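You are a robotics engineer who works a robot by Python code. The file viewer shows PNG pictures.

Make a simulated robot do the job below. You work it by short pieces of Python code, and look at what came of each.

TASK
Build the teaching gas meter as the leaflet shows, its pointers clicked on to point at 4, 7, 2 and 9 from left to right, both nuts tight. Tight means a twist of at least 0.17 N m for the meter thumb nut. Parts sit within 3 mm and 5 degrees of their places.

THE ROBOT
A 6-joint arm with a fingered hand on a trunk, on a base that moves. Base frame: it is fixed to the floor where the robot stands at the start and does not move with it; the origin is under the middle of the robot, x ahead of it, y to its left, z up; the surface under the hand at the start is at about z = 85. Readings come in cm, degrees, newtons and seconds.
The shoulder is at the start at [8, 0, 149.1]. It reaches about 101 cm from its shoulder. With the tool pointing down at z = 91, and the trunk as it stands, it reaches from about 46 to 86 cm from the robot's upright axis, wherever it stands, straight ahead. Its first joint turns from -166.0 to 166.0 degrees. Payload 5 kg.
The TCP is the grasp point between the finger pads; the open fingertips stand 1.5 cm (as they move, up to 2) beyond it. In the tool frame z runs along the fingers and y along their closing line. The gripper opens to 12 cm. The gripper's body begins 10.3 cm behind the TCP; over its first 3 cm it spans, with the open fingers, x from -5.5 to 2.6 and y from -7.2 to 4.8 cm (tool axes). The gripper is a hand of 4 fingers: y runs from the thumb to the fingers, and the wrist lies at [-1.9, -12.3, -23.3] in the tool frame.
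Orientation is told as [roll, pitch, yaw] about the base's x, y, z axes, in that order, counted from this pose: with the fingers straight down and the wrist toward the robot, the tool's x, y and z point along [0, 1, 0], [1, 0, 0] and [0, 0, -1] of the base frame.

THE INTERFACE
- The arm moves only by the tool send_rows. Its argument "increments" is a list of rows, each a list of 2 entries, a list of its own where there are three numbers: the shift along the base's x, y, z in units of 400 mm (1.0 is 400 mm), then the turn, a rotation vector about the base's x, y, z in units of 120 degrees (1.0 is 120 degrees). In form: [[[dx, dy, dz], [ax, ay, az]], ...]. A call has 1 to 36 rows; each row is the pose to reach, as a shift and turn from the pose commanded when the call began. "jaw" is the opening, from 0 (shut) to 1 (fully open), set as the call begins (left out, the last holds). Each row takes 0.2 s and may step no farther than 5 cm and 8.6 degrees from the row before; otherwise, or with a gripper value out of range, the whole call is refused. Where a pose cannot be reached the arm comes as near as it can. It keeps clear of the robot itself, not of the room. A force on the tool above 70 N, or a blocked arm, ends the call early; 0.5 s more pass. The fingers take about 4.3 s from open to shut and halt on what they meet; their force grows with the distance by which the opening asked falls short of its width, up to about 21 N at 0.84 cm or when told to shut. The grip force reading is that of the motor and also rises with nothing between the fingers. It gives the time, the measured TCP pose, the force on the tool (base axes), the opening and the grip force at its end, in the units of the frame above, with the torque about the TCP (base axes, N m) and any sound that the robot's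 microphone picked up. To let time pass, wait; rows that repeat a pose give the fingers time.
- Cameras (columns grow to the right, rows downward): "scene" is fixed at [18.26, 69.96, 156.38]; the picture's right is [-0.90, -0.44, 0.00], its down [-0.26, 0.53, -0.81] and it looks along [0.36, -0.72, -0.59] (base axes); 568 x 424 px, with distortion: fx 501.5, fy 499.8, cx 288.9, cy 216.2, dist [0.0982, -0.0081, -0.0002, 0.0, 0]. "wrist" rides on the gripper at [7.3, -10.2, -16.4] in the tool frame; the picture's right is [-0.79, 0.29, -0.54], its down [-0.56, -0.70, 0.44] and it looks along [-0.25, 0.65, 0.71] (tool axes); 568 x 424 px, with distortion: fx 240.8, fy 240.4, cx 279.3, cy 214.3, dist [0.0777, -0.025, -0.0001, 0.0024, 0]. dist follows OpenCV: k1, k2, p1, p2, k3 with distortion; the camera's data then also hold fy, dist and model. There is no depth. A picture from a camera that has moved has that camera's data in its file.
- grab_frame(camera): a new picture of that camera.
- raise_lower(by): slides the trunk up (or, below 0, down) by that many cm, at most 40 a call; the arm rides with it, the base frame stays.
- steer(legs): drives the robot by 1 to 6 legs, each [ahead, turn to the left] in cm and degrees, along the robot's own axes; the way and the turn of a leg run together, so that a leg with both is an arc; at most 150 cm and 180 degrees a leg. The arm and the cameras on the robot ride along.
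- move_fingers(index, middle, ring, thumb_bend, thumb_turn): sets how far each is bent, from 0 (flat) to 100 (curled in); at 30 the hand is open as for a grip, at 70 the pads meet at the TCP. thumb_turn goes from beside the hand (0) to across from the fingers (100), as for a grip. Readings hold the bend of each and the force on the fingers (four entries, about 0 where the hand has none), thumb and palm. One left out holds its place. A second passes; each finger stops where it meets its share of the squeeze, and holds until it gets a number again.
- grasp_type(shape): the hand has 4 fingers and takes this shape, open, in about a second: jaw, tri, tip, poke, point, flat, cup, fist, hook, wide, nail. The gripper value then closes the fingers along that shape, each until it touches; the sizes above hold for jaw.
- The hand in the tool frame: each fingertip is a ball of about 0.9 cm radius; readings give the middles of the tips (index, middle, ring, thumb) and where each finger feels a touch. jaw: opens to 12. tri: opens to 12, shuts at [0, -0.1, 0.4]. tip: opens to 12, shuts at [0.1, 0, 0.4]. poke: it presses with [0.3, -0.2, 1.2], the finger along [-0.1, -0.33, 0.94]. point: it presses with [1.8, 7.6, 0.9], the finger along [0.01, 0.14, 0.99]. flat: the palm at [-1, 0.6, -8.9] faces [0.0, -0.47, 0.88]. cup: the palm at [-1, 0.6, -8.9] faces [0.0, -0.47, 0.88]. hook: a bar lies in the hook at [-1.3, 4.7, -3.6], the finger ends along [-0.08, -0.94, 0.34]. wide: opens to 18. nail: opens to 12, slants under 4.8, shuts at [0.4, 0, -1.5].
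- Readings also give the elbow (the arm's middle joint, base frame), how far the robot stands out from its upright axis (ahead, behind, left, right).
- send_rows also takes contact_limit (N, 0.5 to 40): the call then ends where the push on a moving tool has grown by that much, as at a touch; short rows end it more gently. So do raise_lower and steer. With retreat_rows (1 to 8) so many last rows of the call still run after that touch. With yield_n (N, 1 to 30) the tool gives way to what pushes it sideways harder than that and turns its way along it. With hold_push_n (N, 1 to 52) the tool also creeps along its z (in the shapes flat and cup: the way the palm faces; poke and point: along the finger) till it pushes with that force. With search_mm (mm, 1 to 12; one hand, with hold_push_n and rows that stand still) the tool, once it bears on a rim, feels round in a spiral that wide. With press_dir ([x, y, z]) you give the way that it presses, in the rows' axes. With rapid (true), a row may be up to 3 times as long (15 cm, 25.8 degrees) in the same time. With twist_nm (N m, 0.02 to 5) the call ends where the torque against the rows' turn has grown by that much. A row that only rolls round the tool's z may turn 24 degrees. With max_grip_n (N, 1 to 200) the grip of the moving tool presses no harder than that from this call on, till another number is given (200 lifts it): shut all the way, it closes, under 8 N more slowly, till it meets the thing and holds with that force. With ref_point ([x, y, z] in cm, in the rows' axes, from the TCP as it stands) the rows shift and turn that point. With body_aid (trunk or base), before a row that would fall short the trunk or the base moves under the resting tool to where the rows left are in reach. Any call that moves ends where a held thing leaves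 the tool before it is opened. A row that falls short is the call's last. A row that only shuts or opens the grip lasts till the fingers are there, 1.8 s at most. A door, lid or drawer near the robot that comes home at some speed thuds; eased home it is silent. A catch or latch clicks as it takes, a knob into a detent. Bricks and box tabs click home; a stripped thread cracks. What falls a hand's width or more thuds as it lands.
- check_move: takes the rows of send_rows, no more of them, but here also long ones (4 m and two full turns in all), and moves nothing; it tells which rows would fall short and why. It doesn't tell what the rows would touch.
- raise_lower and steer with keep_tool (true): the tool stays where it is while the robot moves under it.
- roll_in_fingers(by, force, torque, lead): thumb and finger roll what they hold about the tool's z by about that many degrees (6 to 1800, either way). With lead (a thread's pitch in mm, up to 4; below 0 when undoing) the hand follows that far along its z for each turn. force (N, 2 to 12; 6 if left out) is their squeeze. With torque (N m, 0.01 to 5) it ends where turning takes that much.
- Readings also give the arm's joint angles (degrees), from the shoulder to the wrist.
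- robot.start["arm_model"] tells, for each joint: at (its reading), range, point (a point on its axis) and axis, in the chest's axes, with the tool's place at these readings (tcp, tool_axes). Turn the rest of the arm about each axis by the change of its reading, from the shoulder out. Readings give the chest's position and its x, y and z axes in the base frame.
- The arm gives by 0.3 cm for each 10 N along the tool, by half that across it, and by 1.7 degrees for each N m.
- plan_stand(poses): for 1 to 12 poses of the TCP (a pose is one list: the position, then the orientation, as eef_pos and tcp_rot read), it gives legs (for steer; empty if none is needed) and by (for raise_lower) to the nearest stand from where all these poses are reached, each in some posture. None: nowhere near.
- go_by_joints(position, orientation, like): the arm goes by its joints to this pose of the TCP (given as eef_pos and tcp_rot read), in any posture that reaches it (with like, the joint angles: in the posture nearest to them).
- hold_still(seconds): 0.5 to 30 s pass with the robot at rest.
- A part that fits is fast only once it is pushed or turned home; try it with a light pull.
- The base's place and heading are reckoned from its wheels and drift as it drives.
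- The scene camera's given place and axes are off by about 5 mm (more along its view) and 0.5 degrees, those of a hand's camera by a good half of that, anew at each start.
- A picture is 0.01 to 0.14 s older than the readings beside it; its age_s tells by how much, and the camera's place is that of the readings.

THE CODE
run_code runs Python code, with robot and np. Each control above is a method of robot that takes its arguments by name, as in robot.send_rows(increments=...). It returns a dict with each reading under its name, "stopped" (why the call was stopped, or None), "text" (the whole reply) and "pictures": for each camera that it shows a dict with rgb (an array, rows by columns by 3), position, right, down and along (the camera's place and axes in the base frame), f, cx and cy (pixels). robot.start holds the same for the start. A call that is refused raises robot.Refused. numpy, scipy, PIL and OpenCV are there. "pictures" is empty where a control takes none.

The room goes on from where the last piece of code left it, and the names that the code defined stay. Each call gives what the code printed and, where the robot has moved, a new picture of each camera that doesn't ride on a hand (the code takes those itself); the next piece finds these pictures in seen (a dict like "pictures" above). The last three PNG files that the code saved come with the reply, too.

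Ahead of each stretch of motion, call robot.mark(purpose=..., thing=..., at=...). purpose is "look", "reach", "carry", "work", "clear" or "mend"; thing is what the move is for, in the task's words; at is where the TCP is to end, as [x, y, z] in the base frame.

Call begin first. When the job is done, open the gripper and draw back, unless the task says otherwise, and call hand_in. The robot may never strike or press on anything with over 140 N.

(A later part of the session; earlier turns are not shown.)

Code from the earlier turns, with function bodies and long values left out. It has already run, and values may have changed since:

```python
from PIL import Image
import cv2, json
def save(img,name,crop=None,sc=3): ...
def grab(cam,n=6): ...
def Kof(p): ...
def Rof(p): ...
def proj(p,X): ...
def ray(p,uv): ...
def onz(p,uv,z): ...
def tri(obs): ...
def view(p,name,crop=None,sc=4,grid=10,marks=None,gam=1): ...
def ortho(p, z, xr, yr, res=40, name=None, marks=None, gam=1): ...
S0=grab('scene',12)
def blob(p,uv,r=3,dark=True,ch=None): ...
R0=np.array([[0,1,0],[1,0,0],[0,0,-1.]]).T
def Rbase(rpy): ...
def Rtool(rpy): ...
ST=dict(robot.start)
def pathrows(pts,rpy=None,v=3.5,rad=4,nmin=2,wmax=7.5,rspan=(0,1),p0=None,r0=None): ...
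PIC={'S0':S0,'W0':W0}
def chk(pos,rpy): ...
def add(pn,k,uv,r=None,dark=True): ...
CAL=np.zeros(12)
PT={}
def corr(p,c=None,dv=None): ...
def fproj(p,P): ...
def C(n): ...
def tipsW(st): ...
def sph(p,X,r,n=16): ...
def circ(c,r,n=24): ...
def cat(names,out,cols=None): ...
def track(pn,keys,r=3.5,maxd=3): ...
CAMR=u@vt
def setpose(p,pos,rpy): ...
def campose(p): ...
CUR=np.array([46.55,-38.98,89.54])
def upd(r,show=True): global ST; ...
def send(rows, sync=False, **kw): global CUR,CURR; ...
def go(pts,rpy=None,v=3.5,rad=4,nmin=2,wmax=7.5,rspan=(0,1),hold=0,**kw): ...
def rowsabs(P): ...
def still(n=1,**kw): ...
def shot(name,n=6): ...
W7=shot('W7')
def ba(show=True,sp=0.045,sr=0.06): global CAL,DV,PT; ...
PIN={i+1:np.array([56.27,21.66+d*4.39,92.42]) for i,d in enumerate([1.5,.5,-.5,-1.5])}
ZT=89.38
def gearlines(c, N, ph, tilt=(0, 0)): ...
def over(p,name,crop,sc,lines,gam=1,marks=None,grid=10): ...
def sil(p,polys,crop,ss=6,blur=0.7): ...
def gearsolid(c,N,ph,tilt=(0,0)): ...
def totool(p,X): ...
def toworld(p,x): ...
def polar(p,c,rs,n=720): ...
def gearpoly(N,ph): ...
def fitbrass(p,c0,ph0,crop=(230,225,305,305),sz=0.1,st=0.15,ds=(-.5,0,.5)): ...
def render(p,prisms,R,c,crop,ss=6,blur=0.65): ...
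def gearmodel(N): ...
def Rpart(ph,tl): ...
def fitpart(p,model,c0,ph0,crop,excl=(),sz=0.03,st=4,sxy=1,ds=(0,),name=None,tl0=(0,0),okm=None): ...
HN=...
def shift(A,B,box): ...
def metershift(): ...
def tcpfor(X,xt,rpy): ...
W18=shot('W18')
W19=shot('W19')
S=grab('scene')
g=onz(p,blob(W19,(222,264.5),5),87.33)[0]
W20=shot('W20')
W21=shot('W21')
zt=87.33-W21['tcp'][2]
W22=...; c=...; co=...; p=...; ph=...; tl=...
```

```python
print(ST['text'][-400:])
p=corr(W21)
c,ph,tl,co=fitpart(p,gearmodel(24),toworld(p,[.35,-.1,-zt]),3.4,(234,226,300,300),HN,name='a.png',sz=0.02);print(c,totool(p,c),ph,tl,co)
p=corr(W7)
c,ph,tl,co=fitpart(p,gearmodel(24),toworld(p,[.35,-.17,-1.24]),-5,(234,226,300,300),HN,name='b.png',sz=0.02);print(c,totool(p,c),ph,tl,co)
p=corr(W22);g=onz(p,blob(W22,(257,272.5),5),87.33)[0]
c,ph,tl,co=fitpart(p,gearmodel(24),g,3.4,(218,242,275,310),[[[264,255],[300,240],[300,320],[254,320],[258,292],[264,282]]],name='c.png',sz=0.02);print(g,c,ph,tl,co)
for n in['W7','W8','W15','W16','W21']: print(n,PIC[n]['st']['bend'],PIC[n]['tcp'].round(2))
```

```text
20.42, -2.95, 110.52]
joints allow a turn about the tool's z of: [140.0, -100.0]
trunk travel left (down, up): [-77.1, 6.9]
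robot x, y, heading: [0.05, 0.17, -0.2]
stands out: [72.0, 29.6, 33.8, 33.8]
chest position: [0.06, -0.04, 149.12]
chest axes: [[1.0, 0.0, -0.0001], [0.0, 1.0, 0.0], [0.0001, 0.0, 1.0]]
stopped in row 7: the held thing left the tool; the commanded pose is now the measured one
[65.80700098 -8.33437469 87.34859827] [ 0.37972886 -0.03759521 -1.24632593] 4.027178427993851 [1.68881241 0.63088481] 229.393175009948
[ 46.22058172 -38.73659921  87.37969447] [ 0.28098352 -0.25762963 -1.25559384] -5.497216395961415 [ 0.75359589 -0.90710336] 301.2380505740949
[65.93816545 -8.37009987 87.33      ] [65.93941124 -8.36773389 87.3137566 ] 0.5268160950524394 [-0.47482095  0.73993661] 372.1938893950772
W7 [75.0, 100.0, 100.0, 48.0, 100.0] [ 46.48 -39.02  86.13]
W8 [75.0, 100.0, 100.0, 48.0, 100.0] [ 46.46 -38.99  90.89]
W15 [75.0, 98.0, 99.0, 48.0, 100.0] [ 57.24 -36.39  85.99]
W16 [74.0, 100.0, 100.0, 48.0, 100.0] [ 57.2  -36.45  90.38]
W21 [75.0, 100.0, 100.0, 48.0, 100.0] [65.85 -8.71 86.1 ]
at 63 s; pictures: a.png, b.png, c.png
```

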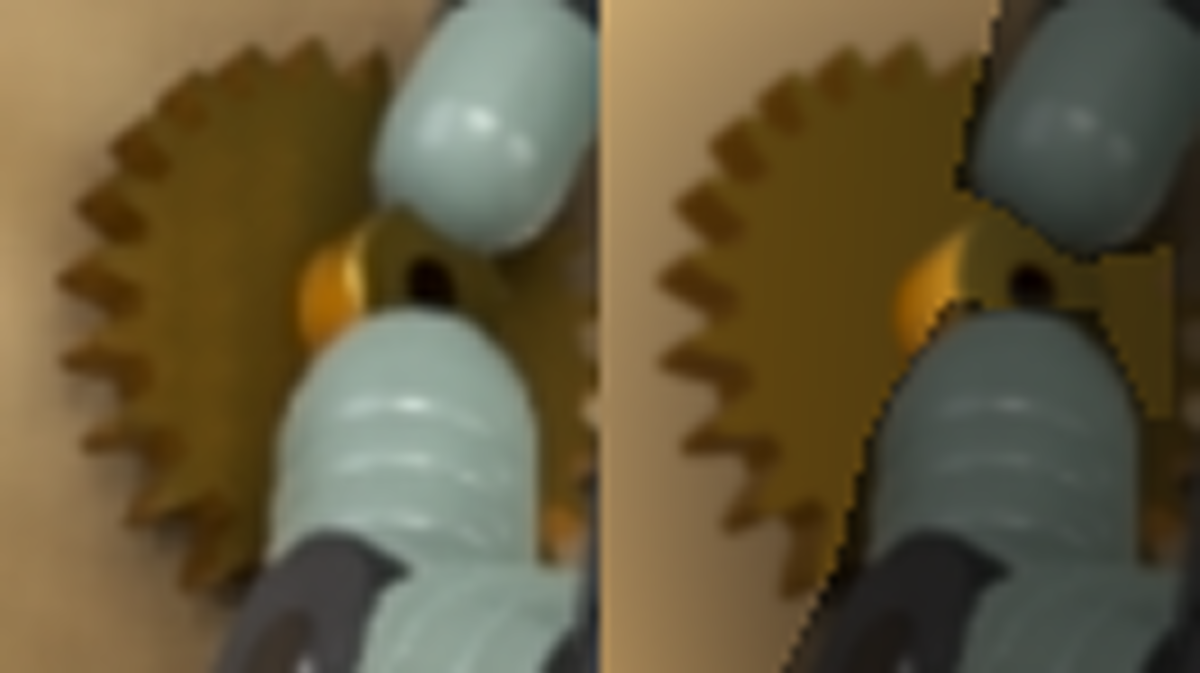

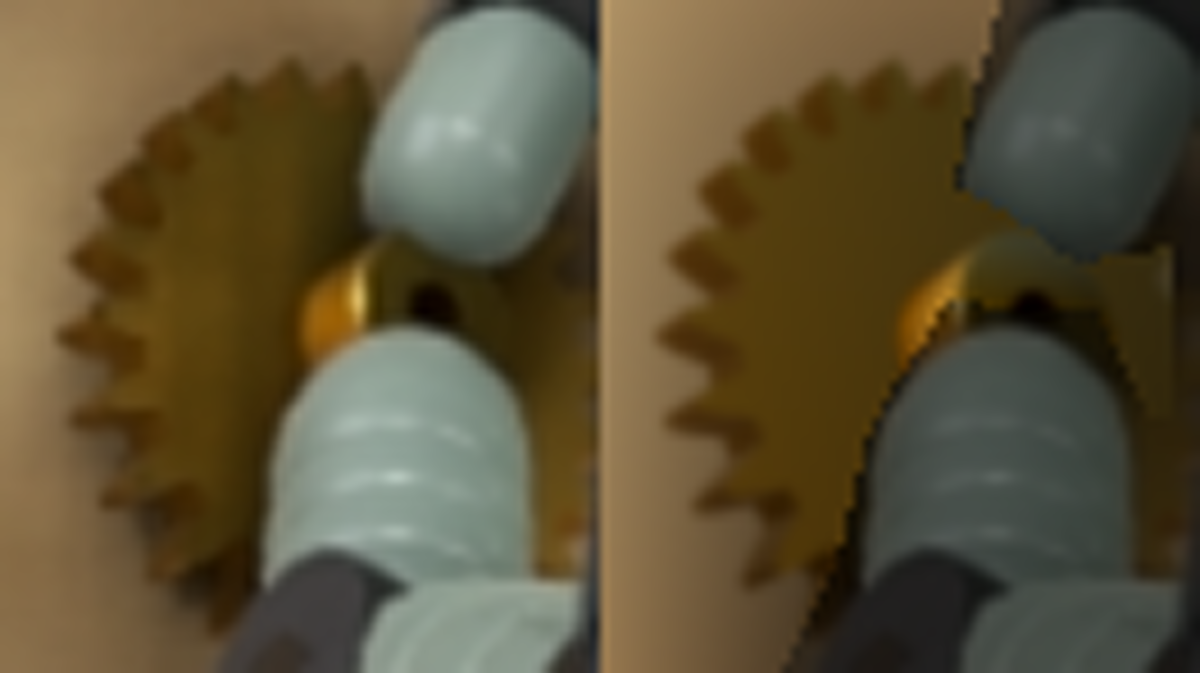

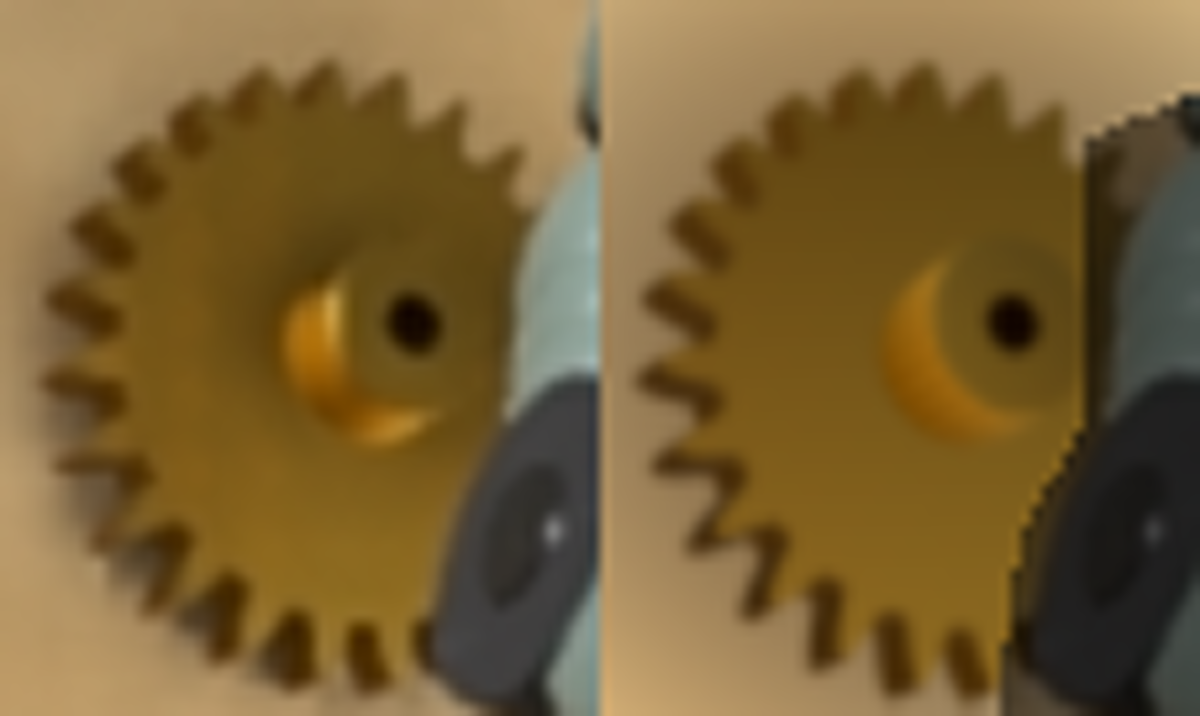

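```python
robot.mark(purpose='mend',thing='second big brass gear',at=[66,-8.7,86.1])
rpy=(0,-4,-10);T=tcpfor([65.9,-8.36,87.33],[.33,-.15,-1.3],rpy);print(T)
go([T+[0,0,2],T],rpy,v=1.0,rad=1,jaw=0.23,rspan=(0,.6))
still(3,jaw=0,max_grip_n=10,hold_push_n=3.5)
W23=shot('W23');zt=87.33-W23['tcp'][2];print(zt);p=corr(W23)
c,ph,tl,co=fitpart(p,gearmodel(24),toworld(p,[.33,-.2,-zt]),0.5,(234,226,300,300),HN,name='a.png',sz=0.02);print(c,totool(p,c),ph,tl,co)
```

```text
[66.07936315 -8.72671735 86.04363021]
t 64.9 pos [66.12, -8.7, 86.02] rot [-0.1, -3.6, -9.8] F [0.4, -0.6, 2.1] T [0.05, 0.07, 0.02] w 2.73 gf 0.1 ff [0.1, 0.0, 0.0, 0.0, 2.8, 0.0] tips [0.43, 2.33, -1.49] [0.31, -2.41, -1.68] stop None
    {'touch': [None, None, None, [0.32, -2.53, -0.67]]}
t 67.2 pos [65.97, -8.71, 86.08] rot [0.1, -3.8, -9.7] F [-1.8, 0.4, 4.3] T [0.03, -0.01, -0.03] w 0.8 gf 10.2 ff [11.0, 0.0, 0.0, 0.1, 13.0, 0.0] tips [0.48, 1.05, -1.42] [0.33, -1.89, -1.72] stop None
    {'mean force': [-1.48, 0.39, 3.35], 'touch': [[0.38, 0.25, -1.2], None, None, [0.3, -1.26, -1.32]]}
1.2440936830507638
[65.79510078 -8.50218513 87.32366179] [ 0.24505818 -0.17914056 -1.25167763] 0.8971238725894488 [-0.79010461 -1.22285366] 249.210517276124
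at 67 s; pictures: scene, a.png
```

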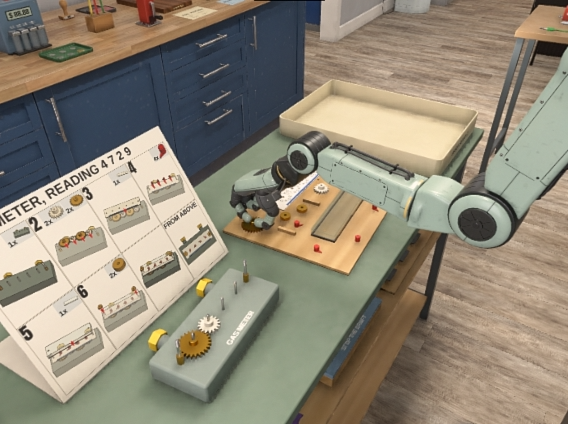

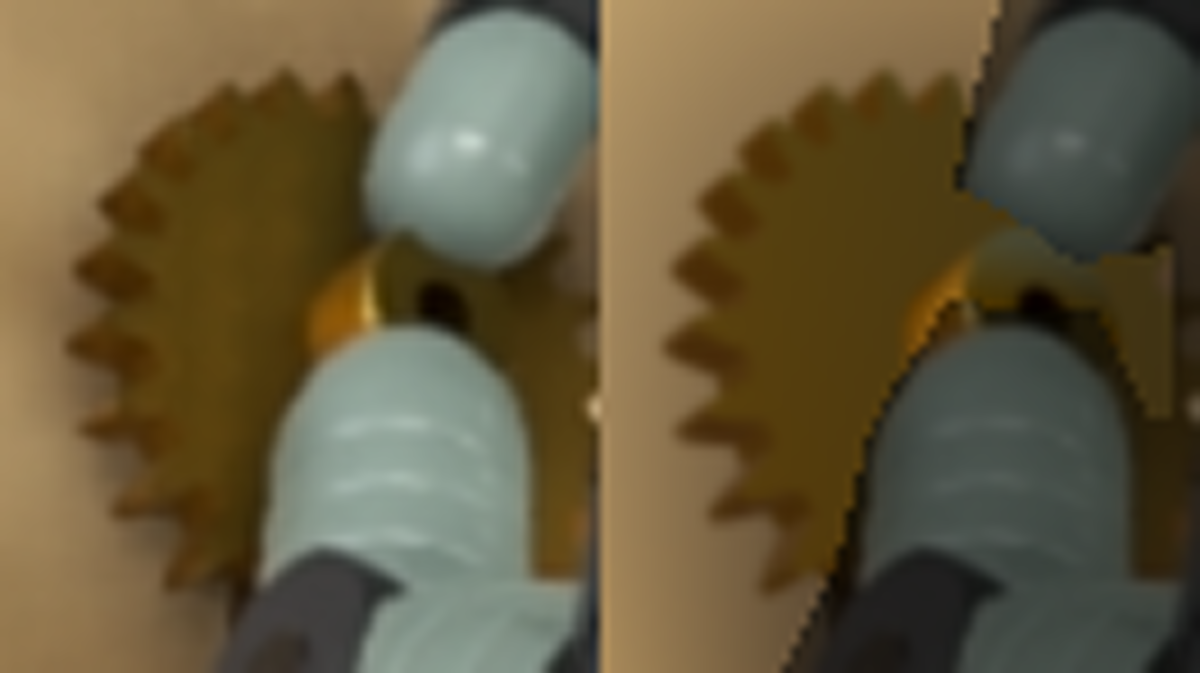

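```python
HN2=[[[272,248],[274,236],[280,220],[340,200],[340,320],[253,320],[254,300],[260,288],[262,274],[271,261.5],[278,261],[287,262],[294,273],[297,272],[297,254],[286,257],[279,252]]]
robot.mark(purpose='carry',thing='second big brass gear',at=[56.5,19.2,89.8])
send(rowsabs([CUR+[0,0,d] for d in(0.25,0.7,1.4,2.2,3.0,3.7,4.2,4.5)]))
W24=shot('W24');p=corr(W24)
c,ph,tl,co=fitpart(p,gearmodel(24),toworld(p,[.25,-.2,-1.22]),0.9,(234,226,300,300),HN2,name='a.png',sz=0.02)
print(totool(p,c),ph,tl,co,totool(p,c+Rpart(ph,tl)@[0,0,-1.6]))
```

```text
t 69.3 pos [66.21, -8.73, 90.36] rot [0.0, -3.8, -9.8] F [0.1, 0.5, -0.1] T [0.0, 0.03, 0.0] w 0.74 gf 9.9 ff [9.3, 0.0, 0.0, 0.0, 9.0, 0.0] tips [0.48, 1.05, -1.42] [0.33, -1.89, -1.72] stop None
    {'touch': [[0.45, 0.36, -1.33], None, None, [0.29, -1.23, -1.51]]}
[ 0.2304464  -0.12615768 -1.20689374] 0.7558914809659787 [-0.18230215  0.58674061] 336.8284253446451 [ 0.22147838 -0.24537919  0.38863307]
at 69 s; pictures: scene, a.png
```

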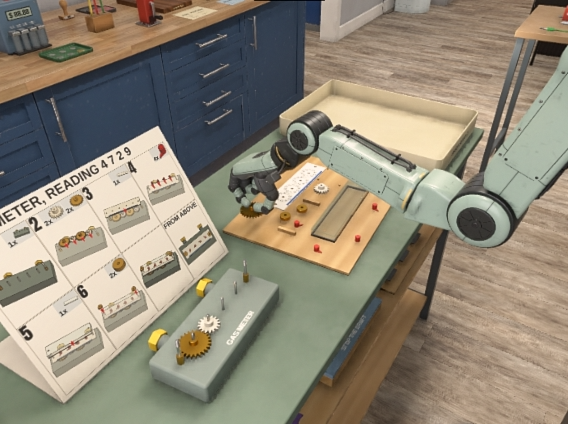

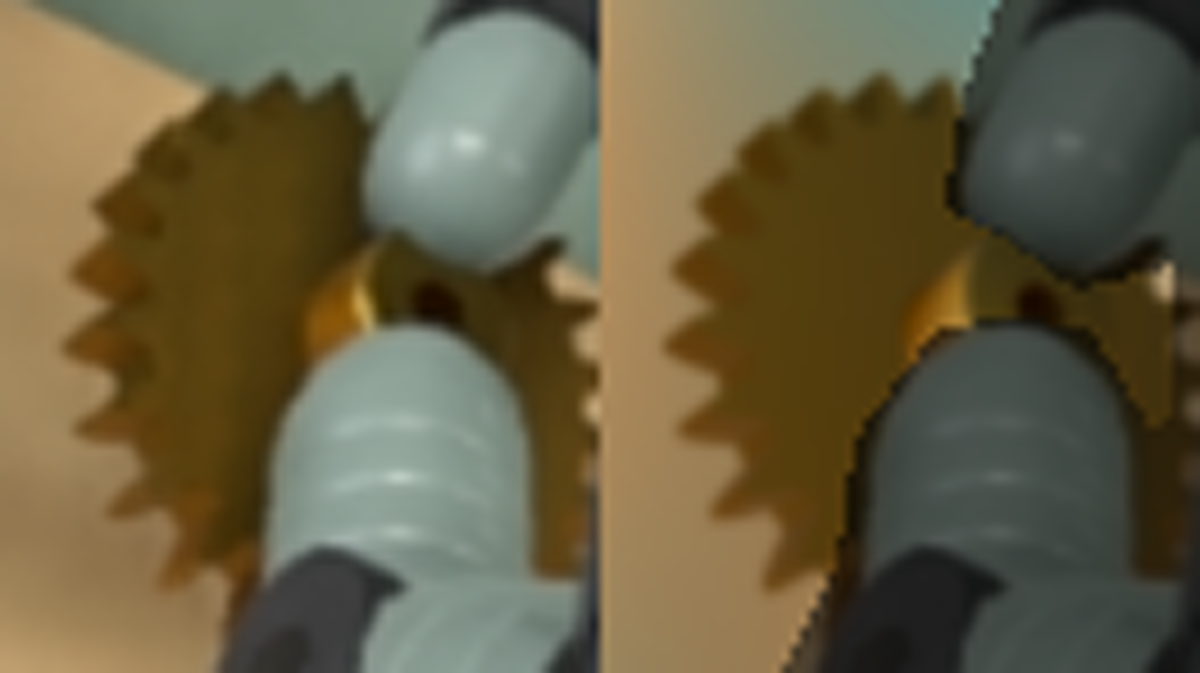

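```python
rpy=(0,-4,-0.4);T=tcpfor(PIN[3]+[0,0,.5],[.22,-.245,.39],rpy);print(T)
go([[64,-6,97.5],[58,8,97.5],[T[0],T[1],97.2],T],rpy,v=3.5,rad=4)
W25=shot('W25');p=corr(W25)
c,ph,tl,co=fitpart(p,gearmodel(24),toworld(p,[.23,-.13,-1.2]),10.2,(237,228,300,300),HN2,name='a.png',sz=0.02)
bt=c+Rpart(ph,tl)@[0,0,-1.6];print(totool(p,c),ph,tl,bt,PIN[3]-bt)
def box(p,X,r):
    u,v=fproj(p,X)[0];return (int(u-r),int(v-r),int(u+r),int(v+r))
def pinmask(p,i,r=4.5):
    a,b=fproj(p,[PIN[i],PIN[i]-[0,0,1.45]]);return cv2.convexHull(np.float32([q+r*np.array([np.cos(t),np.sin(t)]) for q in(a,b) for t in np.arange(8)*np.pi/4]))[:,0]
G2=PIN[2]*[1,1,0]+[0,0,ZT+1.6]
print(fitpart(p,gearmodel(16),G2,-4.4,box(p,G2-[0,0,1],22),[pinmask(p,2),fproj(p,circ(PIN[1]*[1,1,0]+[0,0,ZT+.5],3.1))],name='b.png'))
view(p,'c.png',(120,140,300,300),6,marks=fproj(p,[PT['sL'],PT['kL'],PIN[1],PIN[2]]),grid=5)
```

```text
[56.485657   19.24348904 93.32614032]
t 72.6 pos [56.52, 19.29, 93.13] rot [0.1, -3.8, -0.7] F [0.4, -0.4, -2.0] T [0.0, 0.05, -0.01] w 0.74 gf 10.1 ff [9.0, 0.0, 0.0, 0.0, 9.1, 0.0] tips [0.48, 1.05, -1.42] [0.33, -1.89, -1.72] stop None
    {'touch': [[0.41, 0.23, -1.32], None, None, [0.29, -1.17, -1.37]]}
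[ 0.20948352 -0.11913138 -1.18902049] 10.01798934161142 [0.23721728 0.70164768] [56.31581499 19.42405862 92.71233371] [-0.04581499  0.04094138 -0.29233371]
(array([56.31284419, 23.88077553, 91.03337192]), np.float64(-6.7192600247100565), array([-1.03051934, -1.62979547]), np.float64(317.4815893526715))
at 73 s; pictures: scene, a.png, b.png, c.png
```

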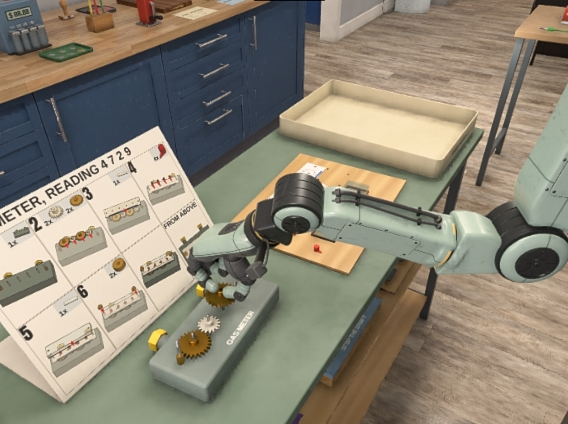

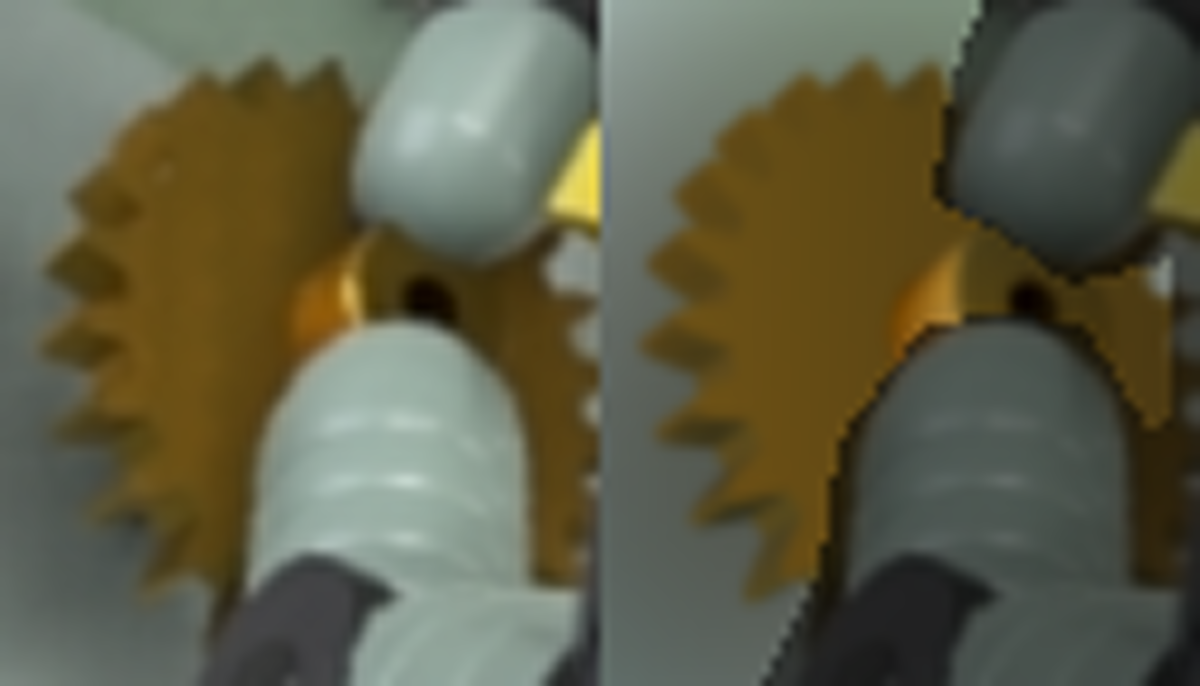

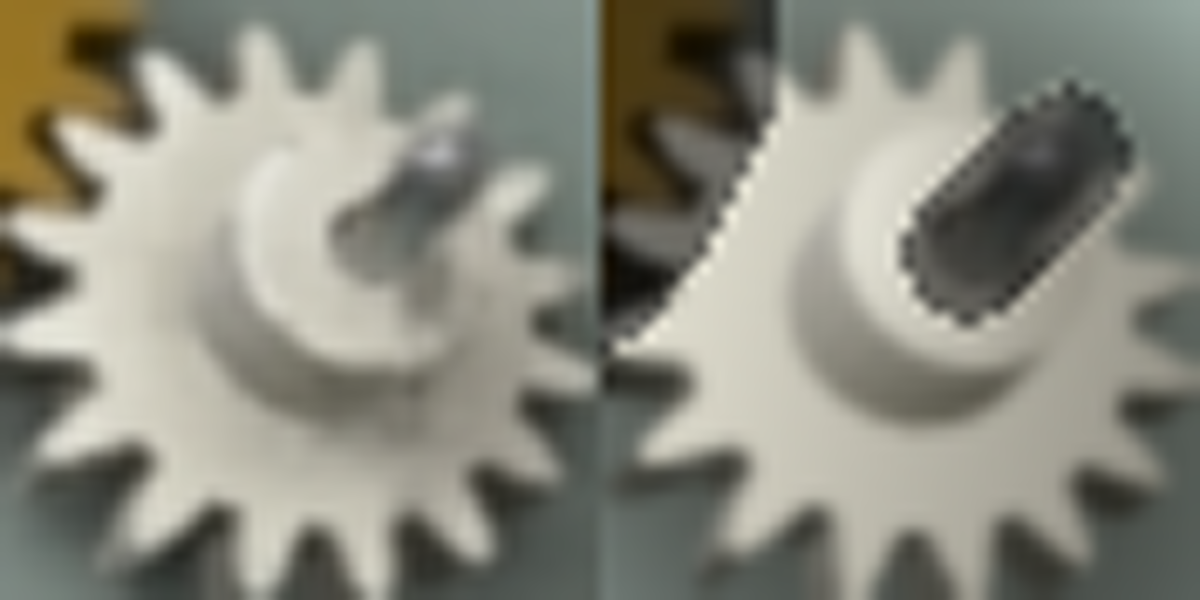

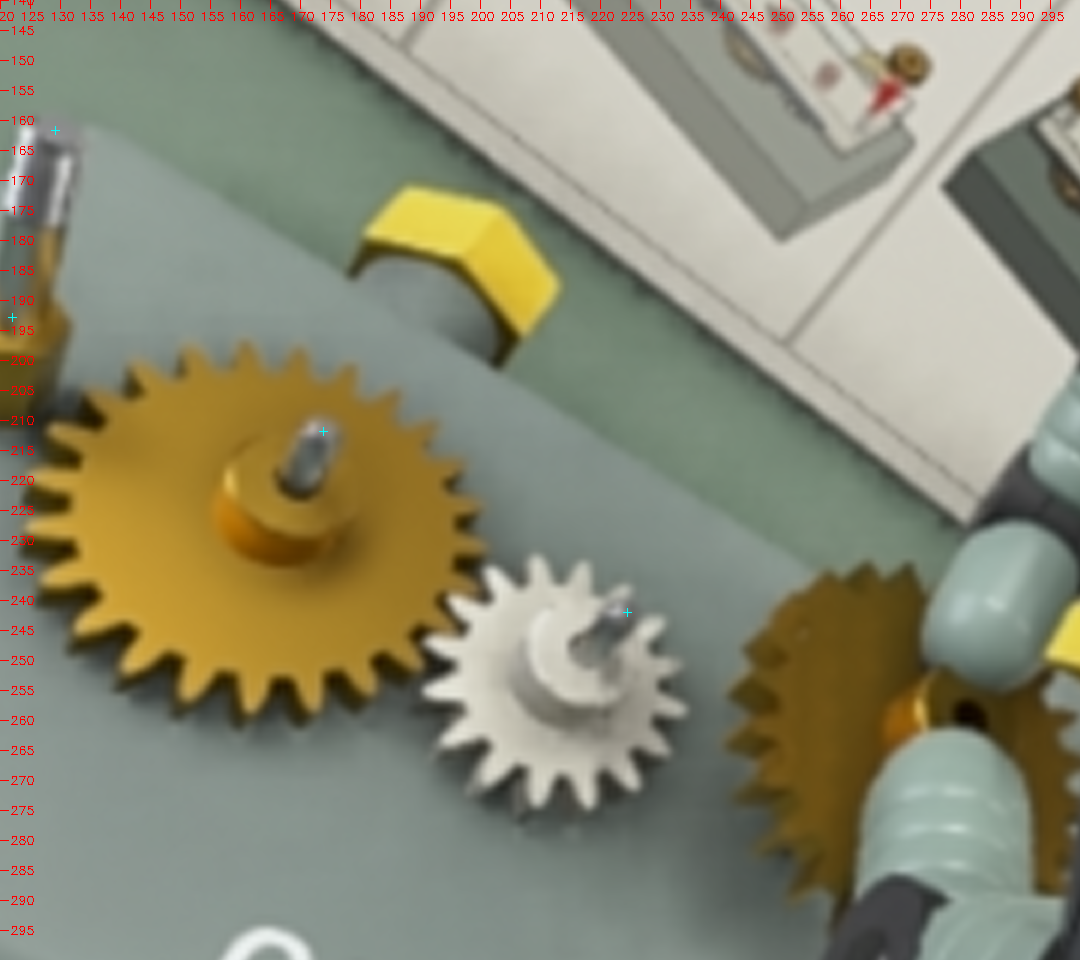

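```python
x,y,z=CUR+[-0.02,0.08,0]
zs=list(np.arange(z-0.15,92.3,-0.15))+[92.0,91.6,91.2,90.85,90.6,90.45,90.3,90.15,90.0,89.88,89.76,89.66]
rows=rowsabs([(x,y,z) for z in zs])
for i,r in enumerate(rows): r[1]=[0,0,1.7*min(1,(i+1)/3)/120]
send(rows,contact_limit=3)
W26=shot('W26');p=corr(W26)
view(p,'a.png',(190,185,320,305),8,gam=.8)
```

```text
t 76.0 pos [56.6, 19.2, 90.39] rot [0.0, -4.2, 1.3] F [0.2, -0.3, -0.8] T [0.02, 0.0, 0.0] w 0.64 gf 10.0 ff [9.6, 0.0, 0.0, 0.0, 9.6, 0.0] tips [0.58, 1.02, -1.35] [0.15, -1.91, -1.73] stop stopped in row 14: the force on the tool changed by as much as was asked; the commanded pose now lies on the row's line, as far along as the tool got
    {'touch': [[0.34, 0.2, -1.17], None, None, [0.28, -1.13, -1.51]], 'stopped in row 14': "the force on the tool changed by as much as was asked; the commanded pose now lies on the row's line, as far along as the tool got"}
at 76 s; pictures: scene, a.png
```

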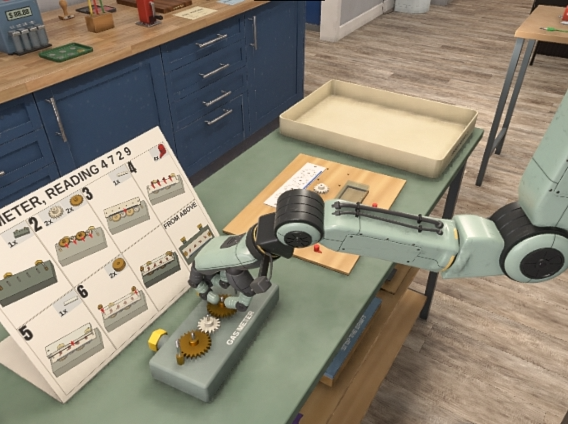

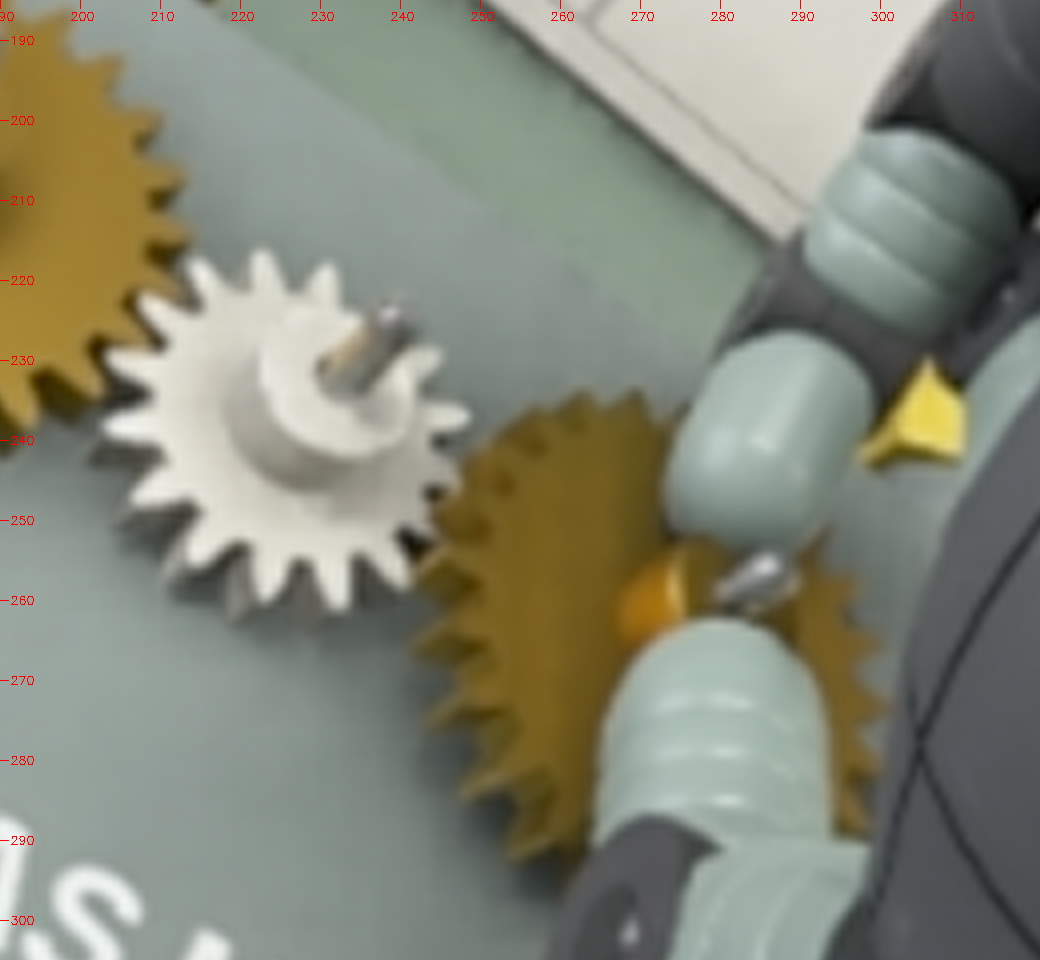

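```python
c,ph,tl,co=fitpart(p,gearmodel(24),toworld(p,[.18,-.13,-1.2]),11.7,(237,228,300,300),HN2+[fproj(p,circ(G2-[0,0,1],2.1)),pinmask(p,3)],sz=0.02);print(c,totool(p,c),ph,tl)
c2,ph2,tl2,co=fitpart(p,gearmodel(16),G2,-6.4,box(p,G2-[0,0,1],25),[pinmask(p,2),fproj(p,circ(PIN[1]*[1,1,0]+[0,0,ZT+.5],3.1)),fproj(p,circ(c-[0,0,1.5],2.95))]);print(c2,ph2,tl2)
over(p,'a.png',(195,205,305,305),9,[c2+(gearpoly(16,ph2)-[0,0,1]),c+(gearpoly(24,0)-[0,0,1.6])@Rpart(ph,tl).T,c+(gearpoly(24,0)-[0,0,1.])@Rpart(ph,tl).T],gam=.7)
im=np.full((600,1000,3),255,np.uint8)
for cc,N,f in[(c2,16,ph2),(c,24,ph)]:
    G=cc+gearpoly(N,f);cv2.polylines(im,[np.int32(np.c_[(26.2-G[:,1])*100,(59.3-G[:,0])*100])],True,(0,0,0),1)
Image.fromarray(im).save('b.png')
```

```text
[56.37989745 19.32563233 91.60734904] [ 0.14705065 -0.10013865 -1.19955081] 16.383798337377947 [2.81922758 2.21983691]
[56.40264192 23.82878468 91.00392279] -5.99973563961788 [ 0.2212029 -1.4906679]
at 76 s; pictures: a.png, b.png
```

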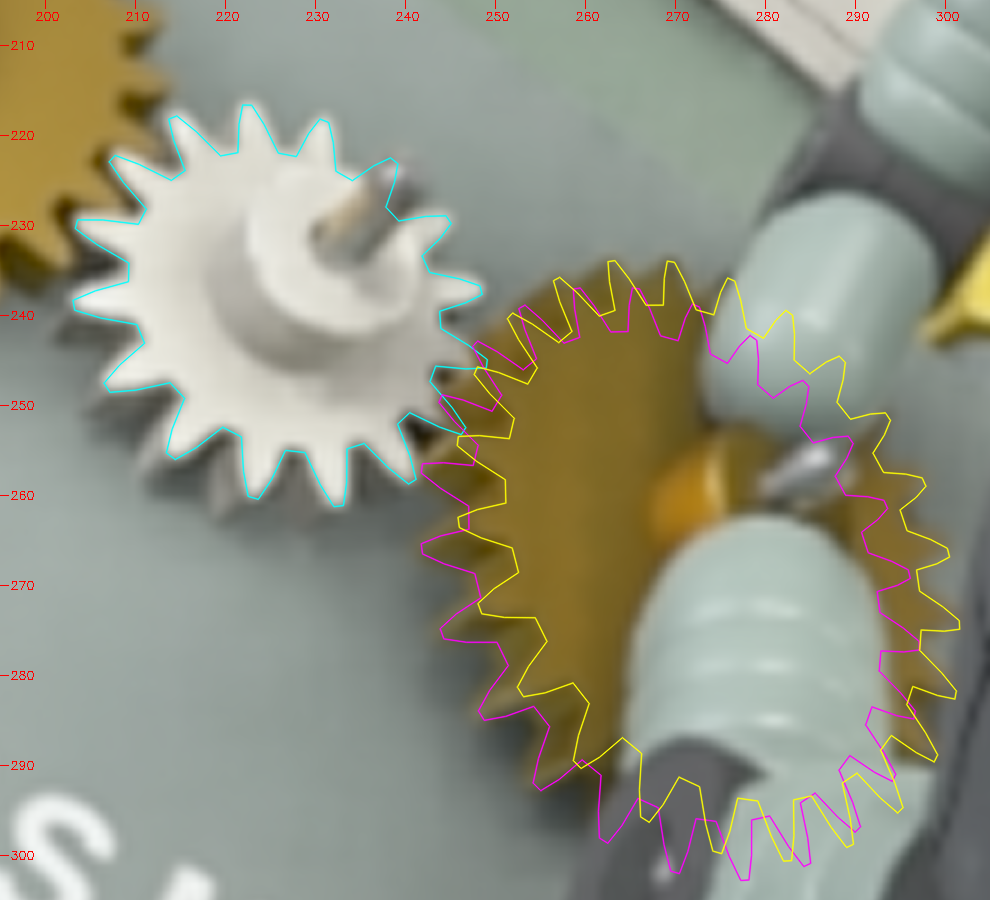

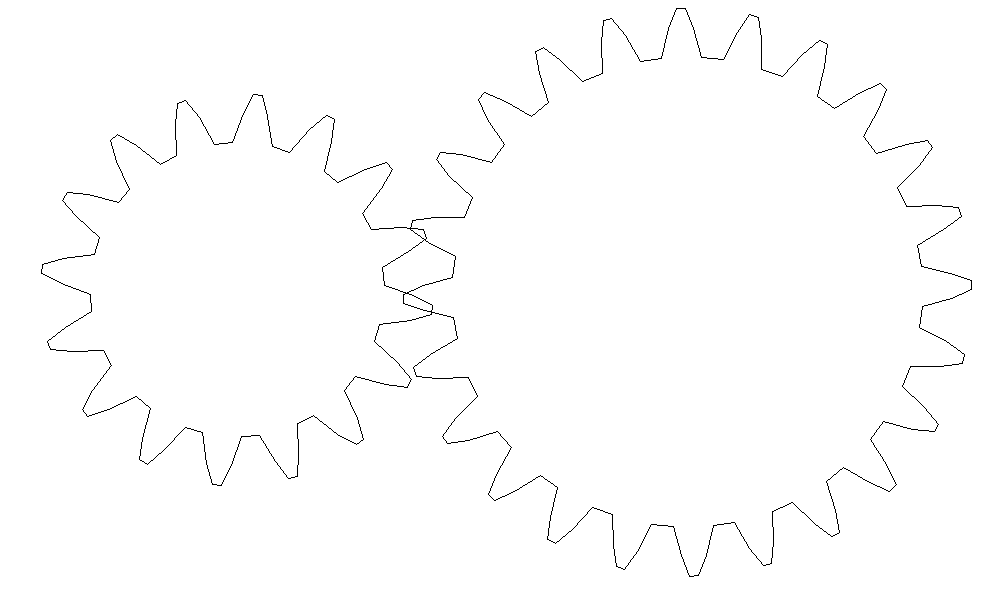

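```python
ref=(c-p['tcp'])*[1,1,0]
dz=[.08,.08,.05,-.08,-.22,-.36,-.48,-.6,-.7,-.8];an=[-1.7,-3.6,-4.9]+[-4.9]*7
rows=[[[0,0.03/40,d/40],[0,0,a/120]] for d,a in zip(dz,an)]
send(rows,contact_limit=3,ref_point=ref.tolist())
W27=shot('W27');p=corr(W27)
view(p,'a.png',(190,185,320,305),8,gam=.8)
```

```text
t 77.6 pos [56.59, 19.24, 90.37] rot [0.0, -4.3, -3.5] F [-0.2, -2.2, -1.2] T [0.05, -0.01, 0.01] w 0.56 gf 9.8 ff [8.4, 0.0, 0.0, 0.0, 8.4, 0.0] tips [0.54, 0.93, -1.37] [0.31, -1.91, -1.51] stop stopped in row 6: the force on the tool changed by as much as was asked; the commanded pose now lies on the row's line, as far along as the tool got
    {'touch': [[0.39, 0.31, -1.28], None, None, [0.28, -1.18, -1.43]], 'stopped in row 6': "the force on the tool changed by as much as was asked; the commanded pose now lies on the row's line, as far along as the tool got"}
at 78 s; pictures: scene, a.png
```

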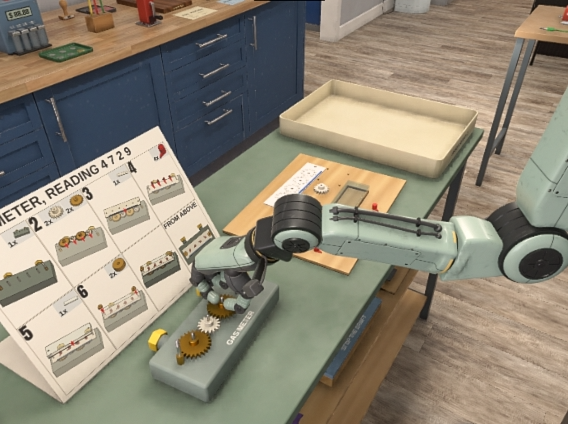

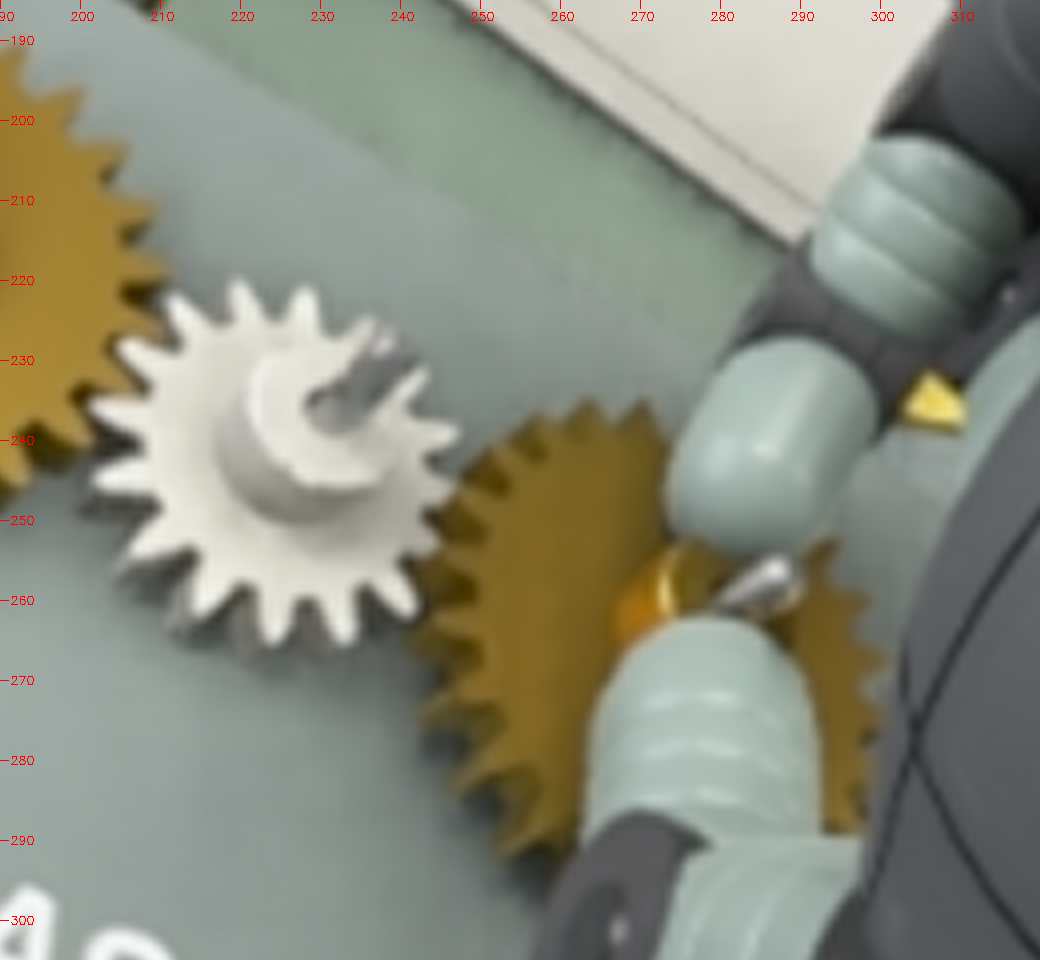

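```python
def meshview(p,ph0,ph20):
    c,ph,tl,co=fitpart(p,gearmodel(24),toworld(p,[.18,-.13,-1.12]),ph0,(237,228,300,300),HN2+[fproj(p,circ(G2-[0,0,1],2.1)),pinmask(p,3)],sz=0.04,ds=(-3,3));print(c,totool(p,c),ph,tl)
    c2,ph2,tl2,co=fitpart(p,gearmodel(16),G2,ph20,box(p,G2-[0,0,1],25),[pinmask(p,2),fproj(p,circ(PIN[1]*[1,1,0]+[0,0,ZT+.5],3.1)),fproj(p,circ(c-[0,0,1.5],2.95))]);print(c2,ph2,tl2)
    im=np.full((600,1000,3),255,np.uint8)
    for cc,N,f in[(c2,16,ph2),(c,24,ph)]:
        G=cc+gearpoly(N,f);cv2.polylines(im,[np.int32(np.c_[(26.2-G[:,1])*100,(59.3-G[:,0])*100])],True,(0,0,0),1)
    Image.fromarray(im).save('b.png');return c
c=meshview(p,11.5,-6);print(CUR,p['tcp'])
```

```text
[56.30106563 19.33118422 91.52260014] [ 0.16526598 -0.15327612 -1.1415481 ] 8.140297171408326 [0.0941352  2.07147399]
[56.3247561  23.76235069 91.04763249] -5.826444058127168 [-0.26454824 -1.23995092]
[56.56356069 19.2852792  90.37      ] [56.52706387 19.15314427 90.39514059]
at 78 s; pictures: b.png
```

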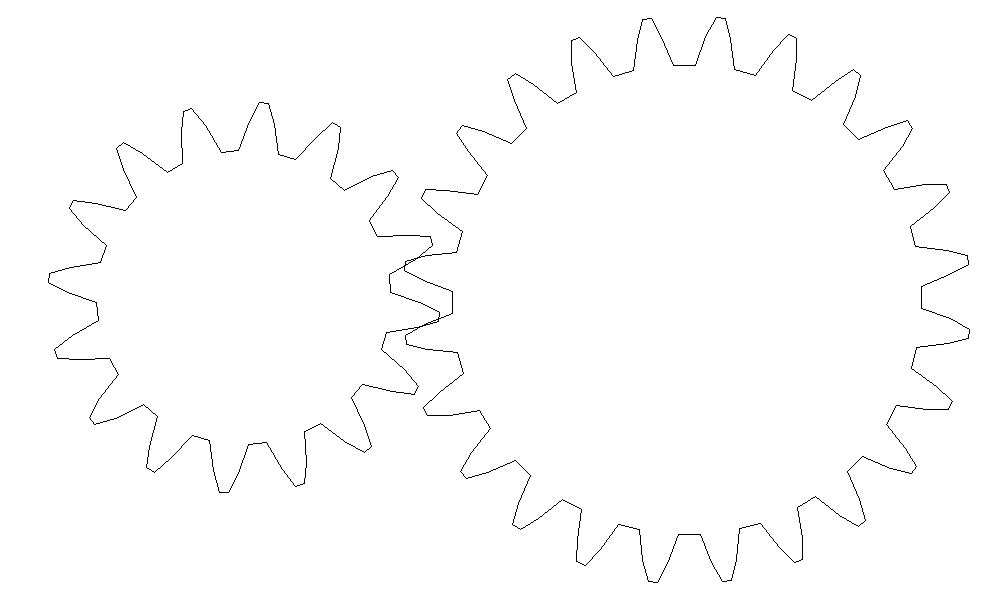

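```python
ref=(c-p['tcp'])*[1,1,0]
rows=[[[0,-0.02/40,0],[0,0,a/120]] for a in [.7,1.4,2,2.5,2.9,3.2,3.2,3.2]]
send(rows,hold_push_n=2,ref_point=ref.tolist())
W28=shot('W28');p=corr(W28)
view(p,'a.png',(190,185,320,305),8,gam=.8)
c=meshview(p,11.5,-6);print(CUR,p['tcp'])
```

```text
t 79.4 pos [56.55, 19.36, 89.79] rot [0.1, -4.4, -0.5] F [0.0, -1.1, 1.8] T [0.01, -0.05, 0.01] w 0.59 gf 9.9 ff [9.5, 0.0, 0.0, 0.1, 9.8, 0.0] tips [0.54, 0.93, -1.37] [0.31, -1.91, -1.51] stop None
    {'mean force': [0.1, -1.05, 0.9], 'touch': [[0.45, 0.27, -1.2], None, None, [0.23, -1.23, -1.48]]}
[56.28202502 19.44369817 91.03862933] [ 0.17685189 -0.19939212 -1.161396  ] 10.618634848753082 [2.01962053 0.5522655 ]
[56.35891796 23.8854294  91.0283009 ] -6.268166057717417 [-1.17701191 -1.79483713]
[56.55678034 19.3126396  89.736     ] [56.56625199 19.267335   89.89495738]
at 79 s; pictures: scene, a.png, b.png
```

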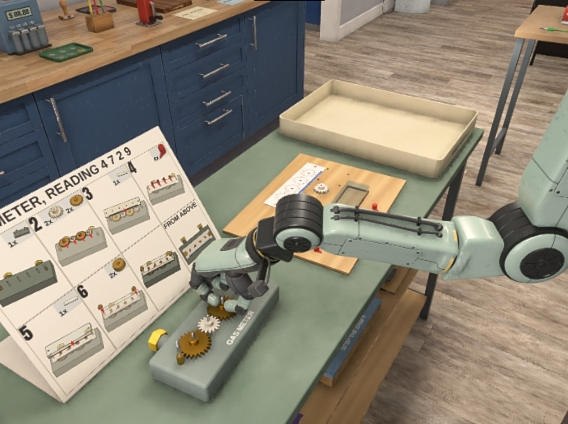

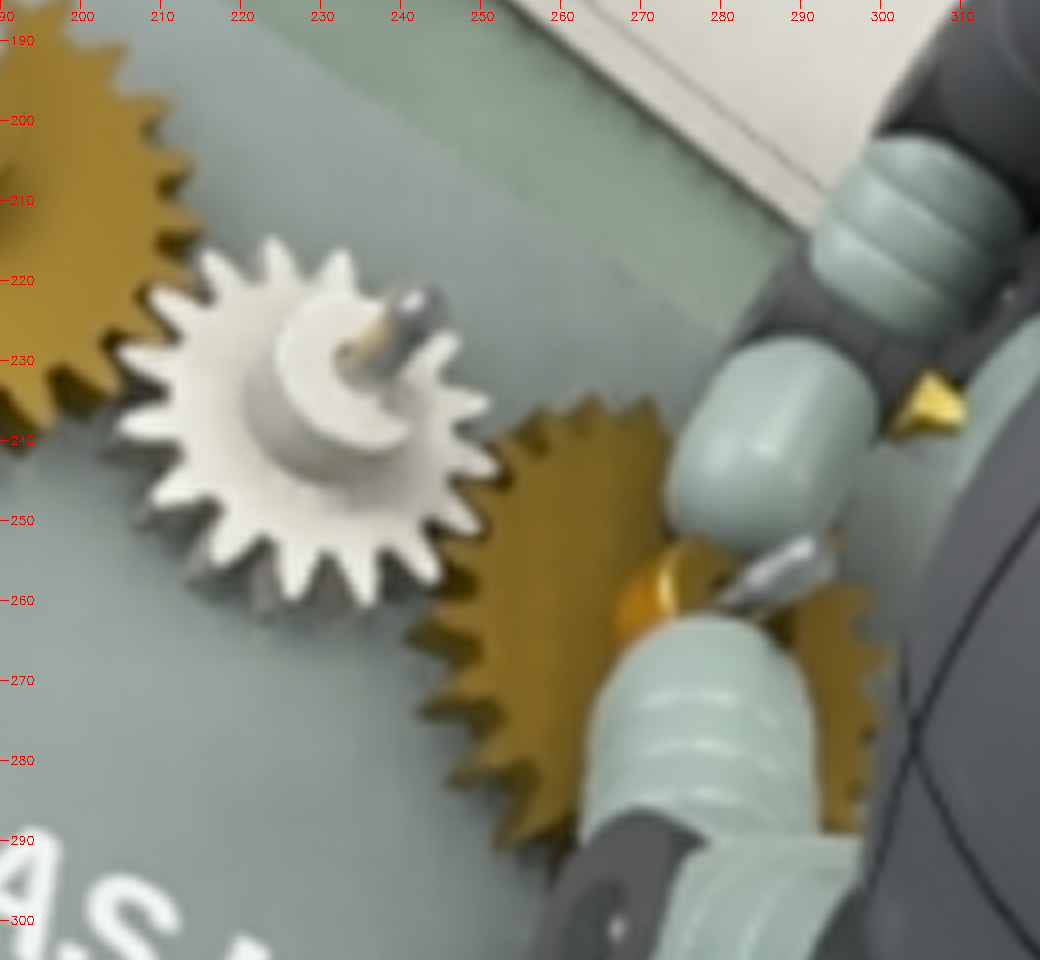

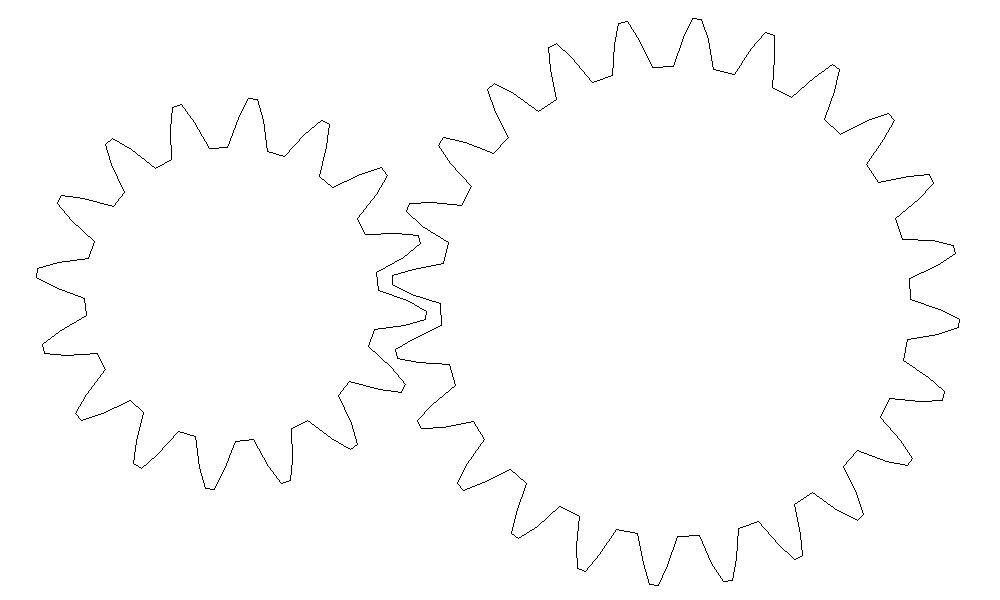

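```python
dt=np.array([0.07,-0.25,-0.19]);CAL[:3]+=CAMR@dt;dw=R0@dt;print(CAL[:6],dw)
for k in PT: PT[k]=PT[k]+dw
for k in PIN: PIN[k]=PIN[k]+dw
ZT+=dw[2];CAL[6:9]+=Rof(S0)@dw;G2=G2+dw;ZH=87.53
print(chk([56.3,14.9,89.7],(0,-3,39)))
robot.mark(purpose='clear',thing='second big brass gear',at=[56.5,19.3,98])
still(1,jaw=0.23)
rpy=(0,-3,5);T=tcpfor(PT['w1'],[.38,-.3,-1.45],rpy);print(T)
robot.mark(purpose='reach',thing='second small white gear',at=T.tolist())
go([[CUR[0],CUR[1],99],[T[0],T[1],96],T+[0,0,2.3]],rpy,v=4.2,rad=4,rspan=(.25,.9))
W29=shot('W29');p=corr(W29);print(CUR,p['tcp'])
m=track('W29',['w1','hL','h1','h2','h3','n1','n2'])
over(p,'a.png',(215,205,335,315),8,gearlines(PT['w1'],16,6.5))
```

```text
[ 0.00678636  0.12915404 -0.32926512 -0.1101372   0.0523855  -0.45853815] [-0.25  0.07  0.19]
every row is in reach
fingertips at the last pose, as now bent (base frame): [[56.6, 15.7, 91.1], [56.6, 13.6, 96.6], [57.7, 11.7, 97.4], [54.6, 13.8, 91.2]]
t 80.9 pos [56.63, 19.26, 89.74] rot [0.2, -4.1, -0.6] F [0.5, 0.1, 0.8] T [-0.02, 0.04, 0.03] w 3.64 gf 0.2 ff [0.0, 0.1, 0.0, 0.1, 0.6, 0.0] tips [0.33, 2.23, -1.3] [0.29, -3.12, -1.78] stop None
    {'mean force': [0.21, -0.31, 1.79], 'touch': [None, None, None, [0.33, -3.28, -0.8]]}
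[ 57.81224675 -29.17235301  86.10026653]
t 85.9 pos [57.76, -29.21, 88.41] rot [0.0, -3.1, 5.2] F [-0.1, 0.1, 0.0] T [0.0, 0.02, 0.01] w 2.95 gf 0.1 ff [0.1, 0.1, 0.0, 0.0, 0.1, 0.0] tips [0.42, 2.29, -1.53] [0.25, -2.35, -1.7] stop None
[ 57.79918506 -29.18176476  88.4026999 ] [ 57.77819689 -29.26590437  88.41456495]
w1 [-0.1  1.2]; hL [-0.   1.3]; h1 [-0.1  1.1]; h2 [-0.2  1.1]; n1 [0.3 1.6]; n2 [0.1 1.5];
at 86 s; pictures: scene, a.png
```

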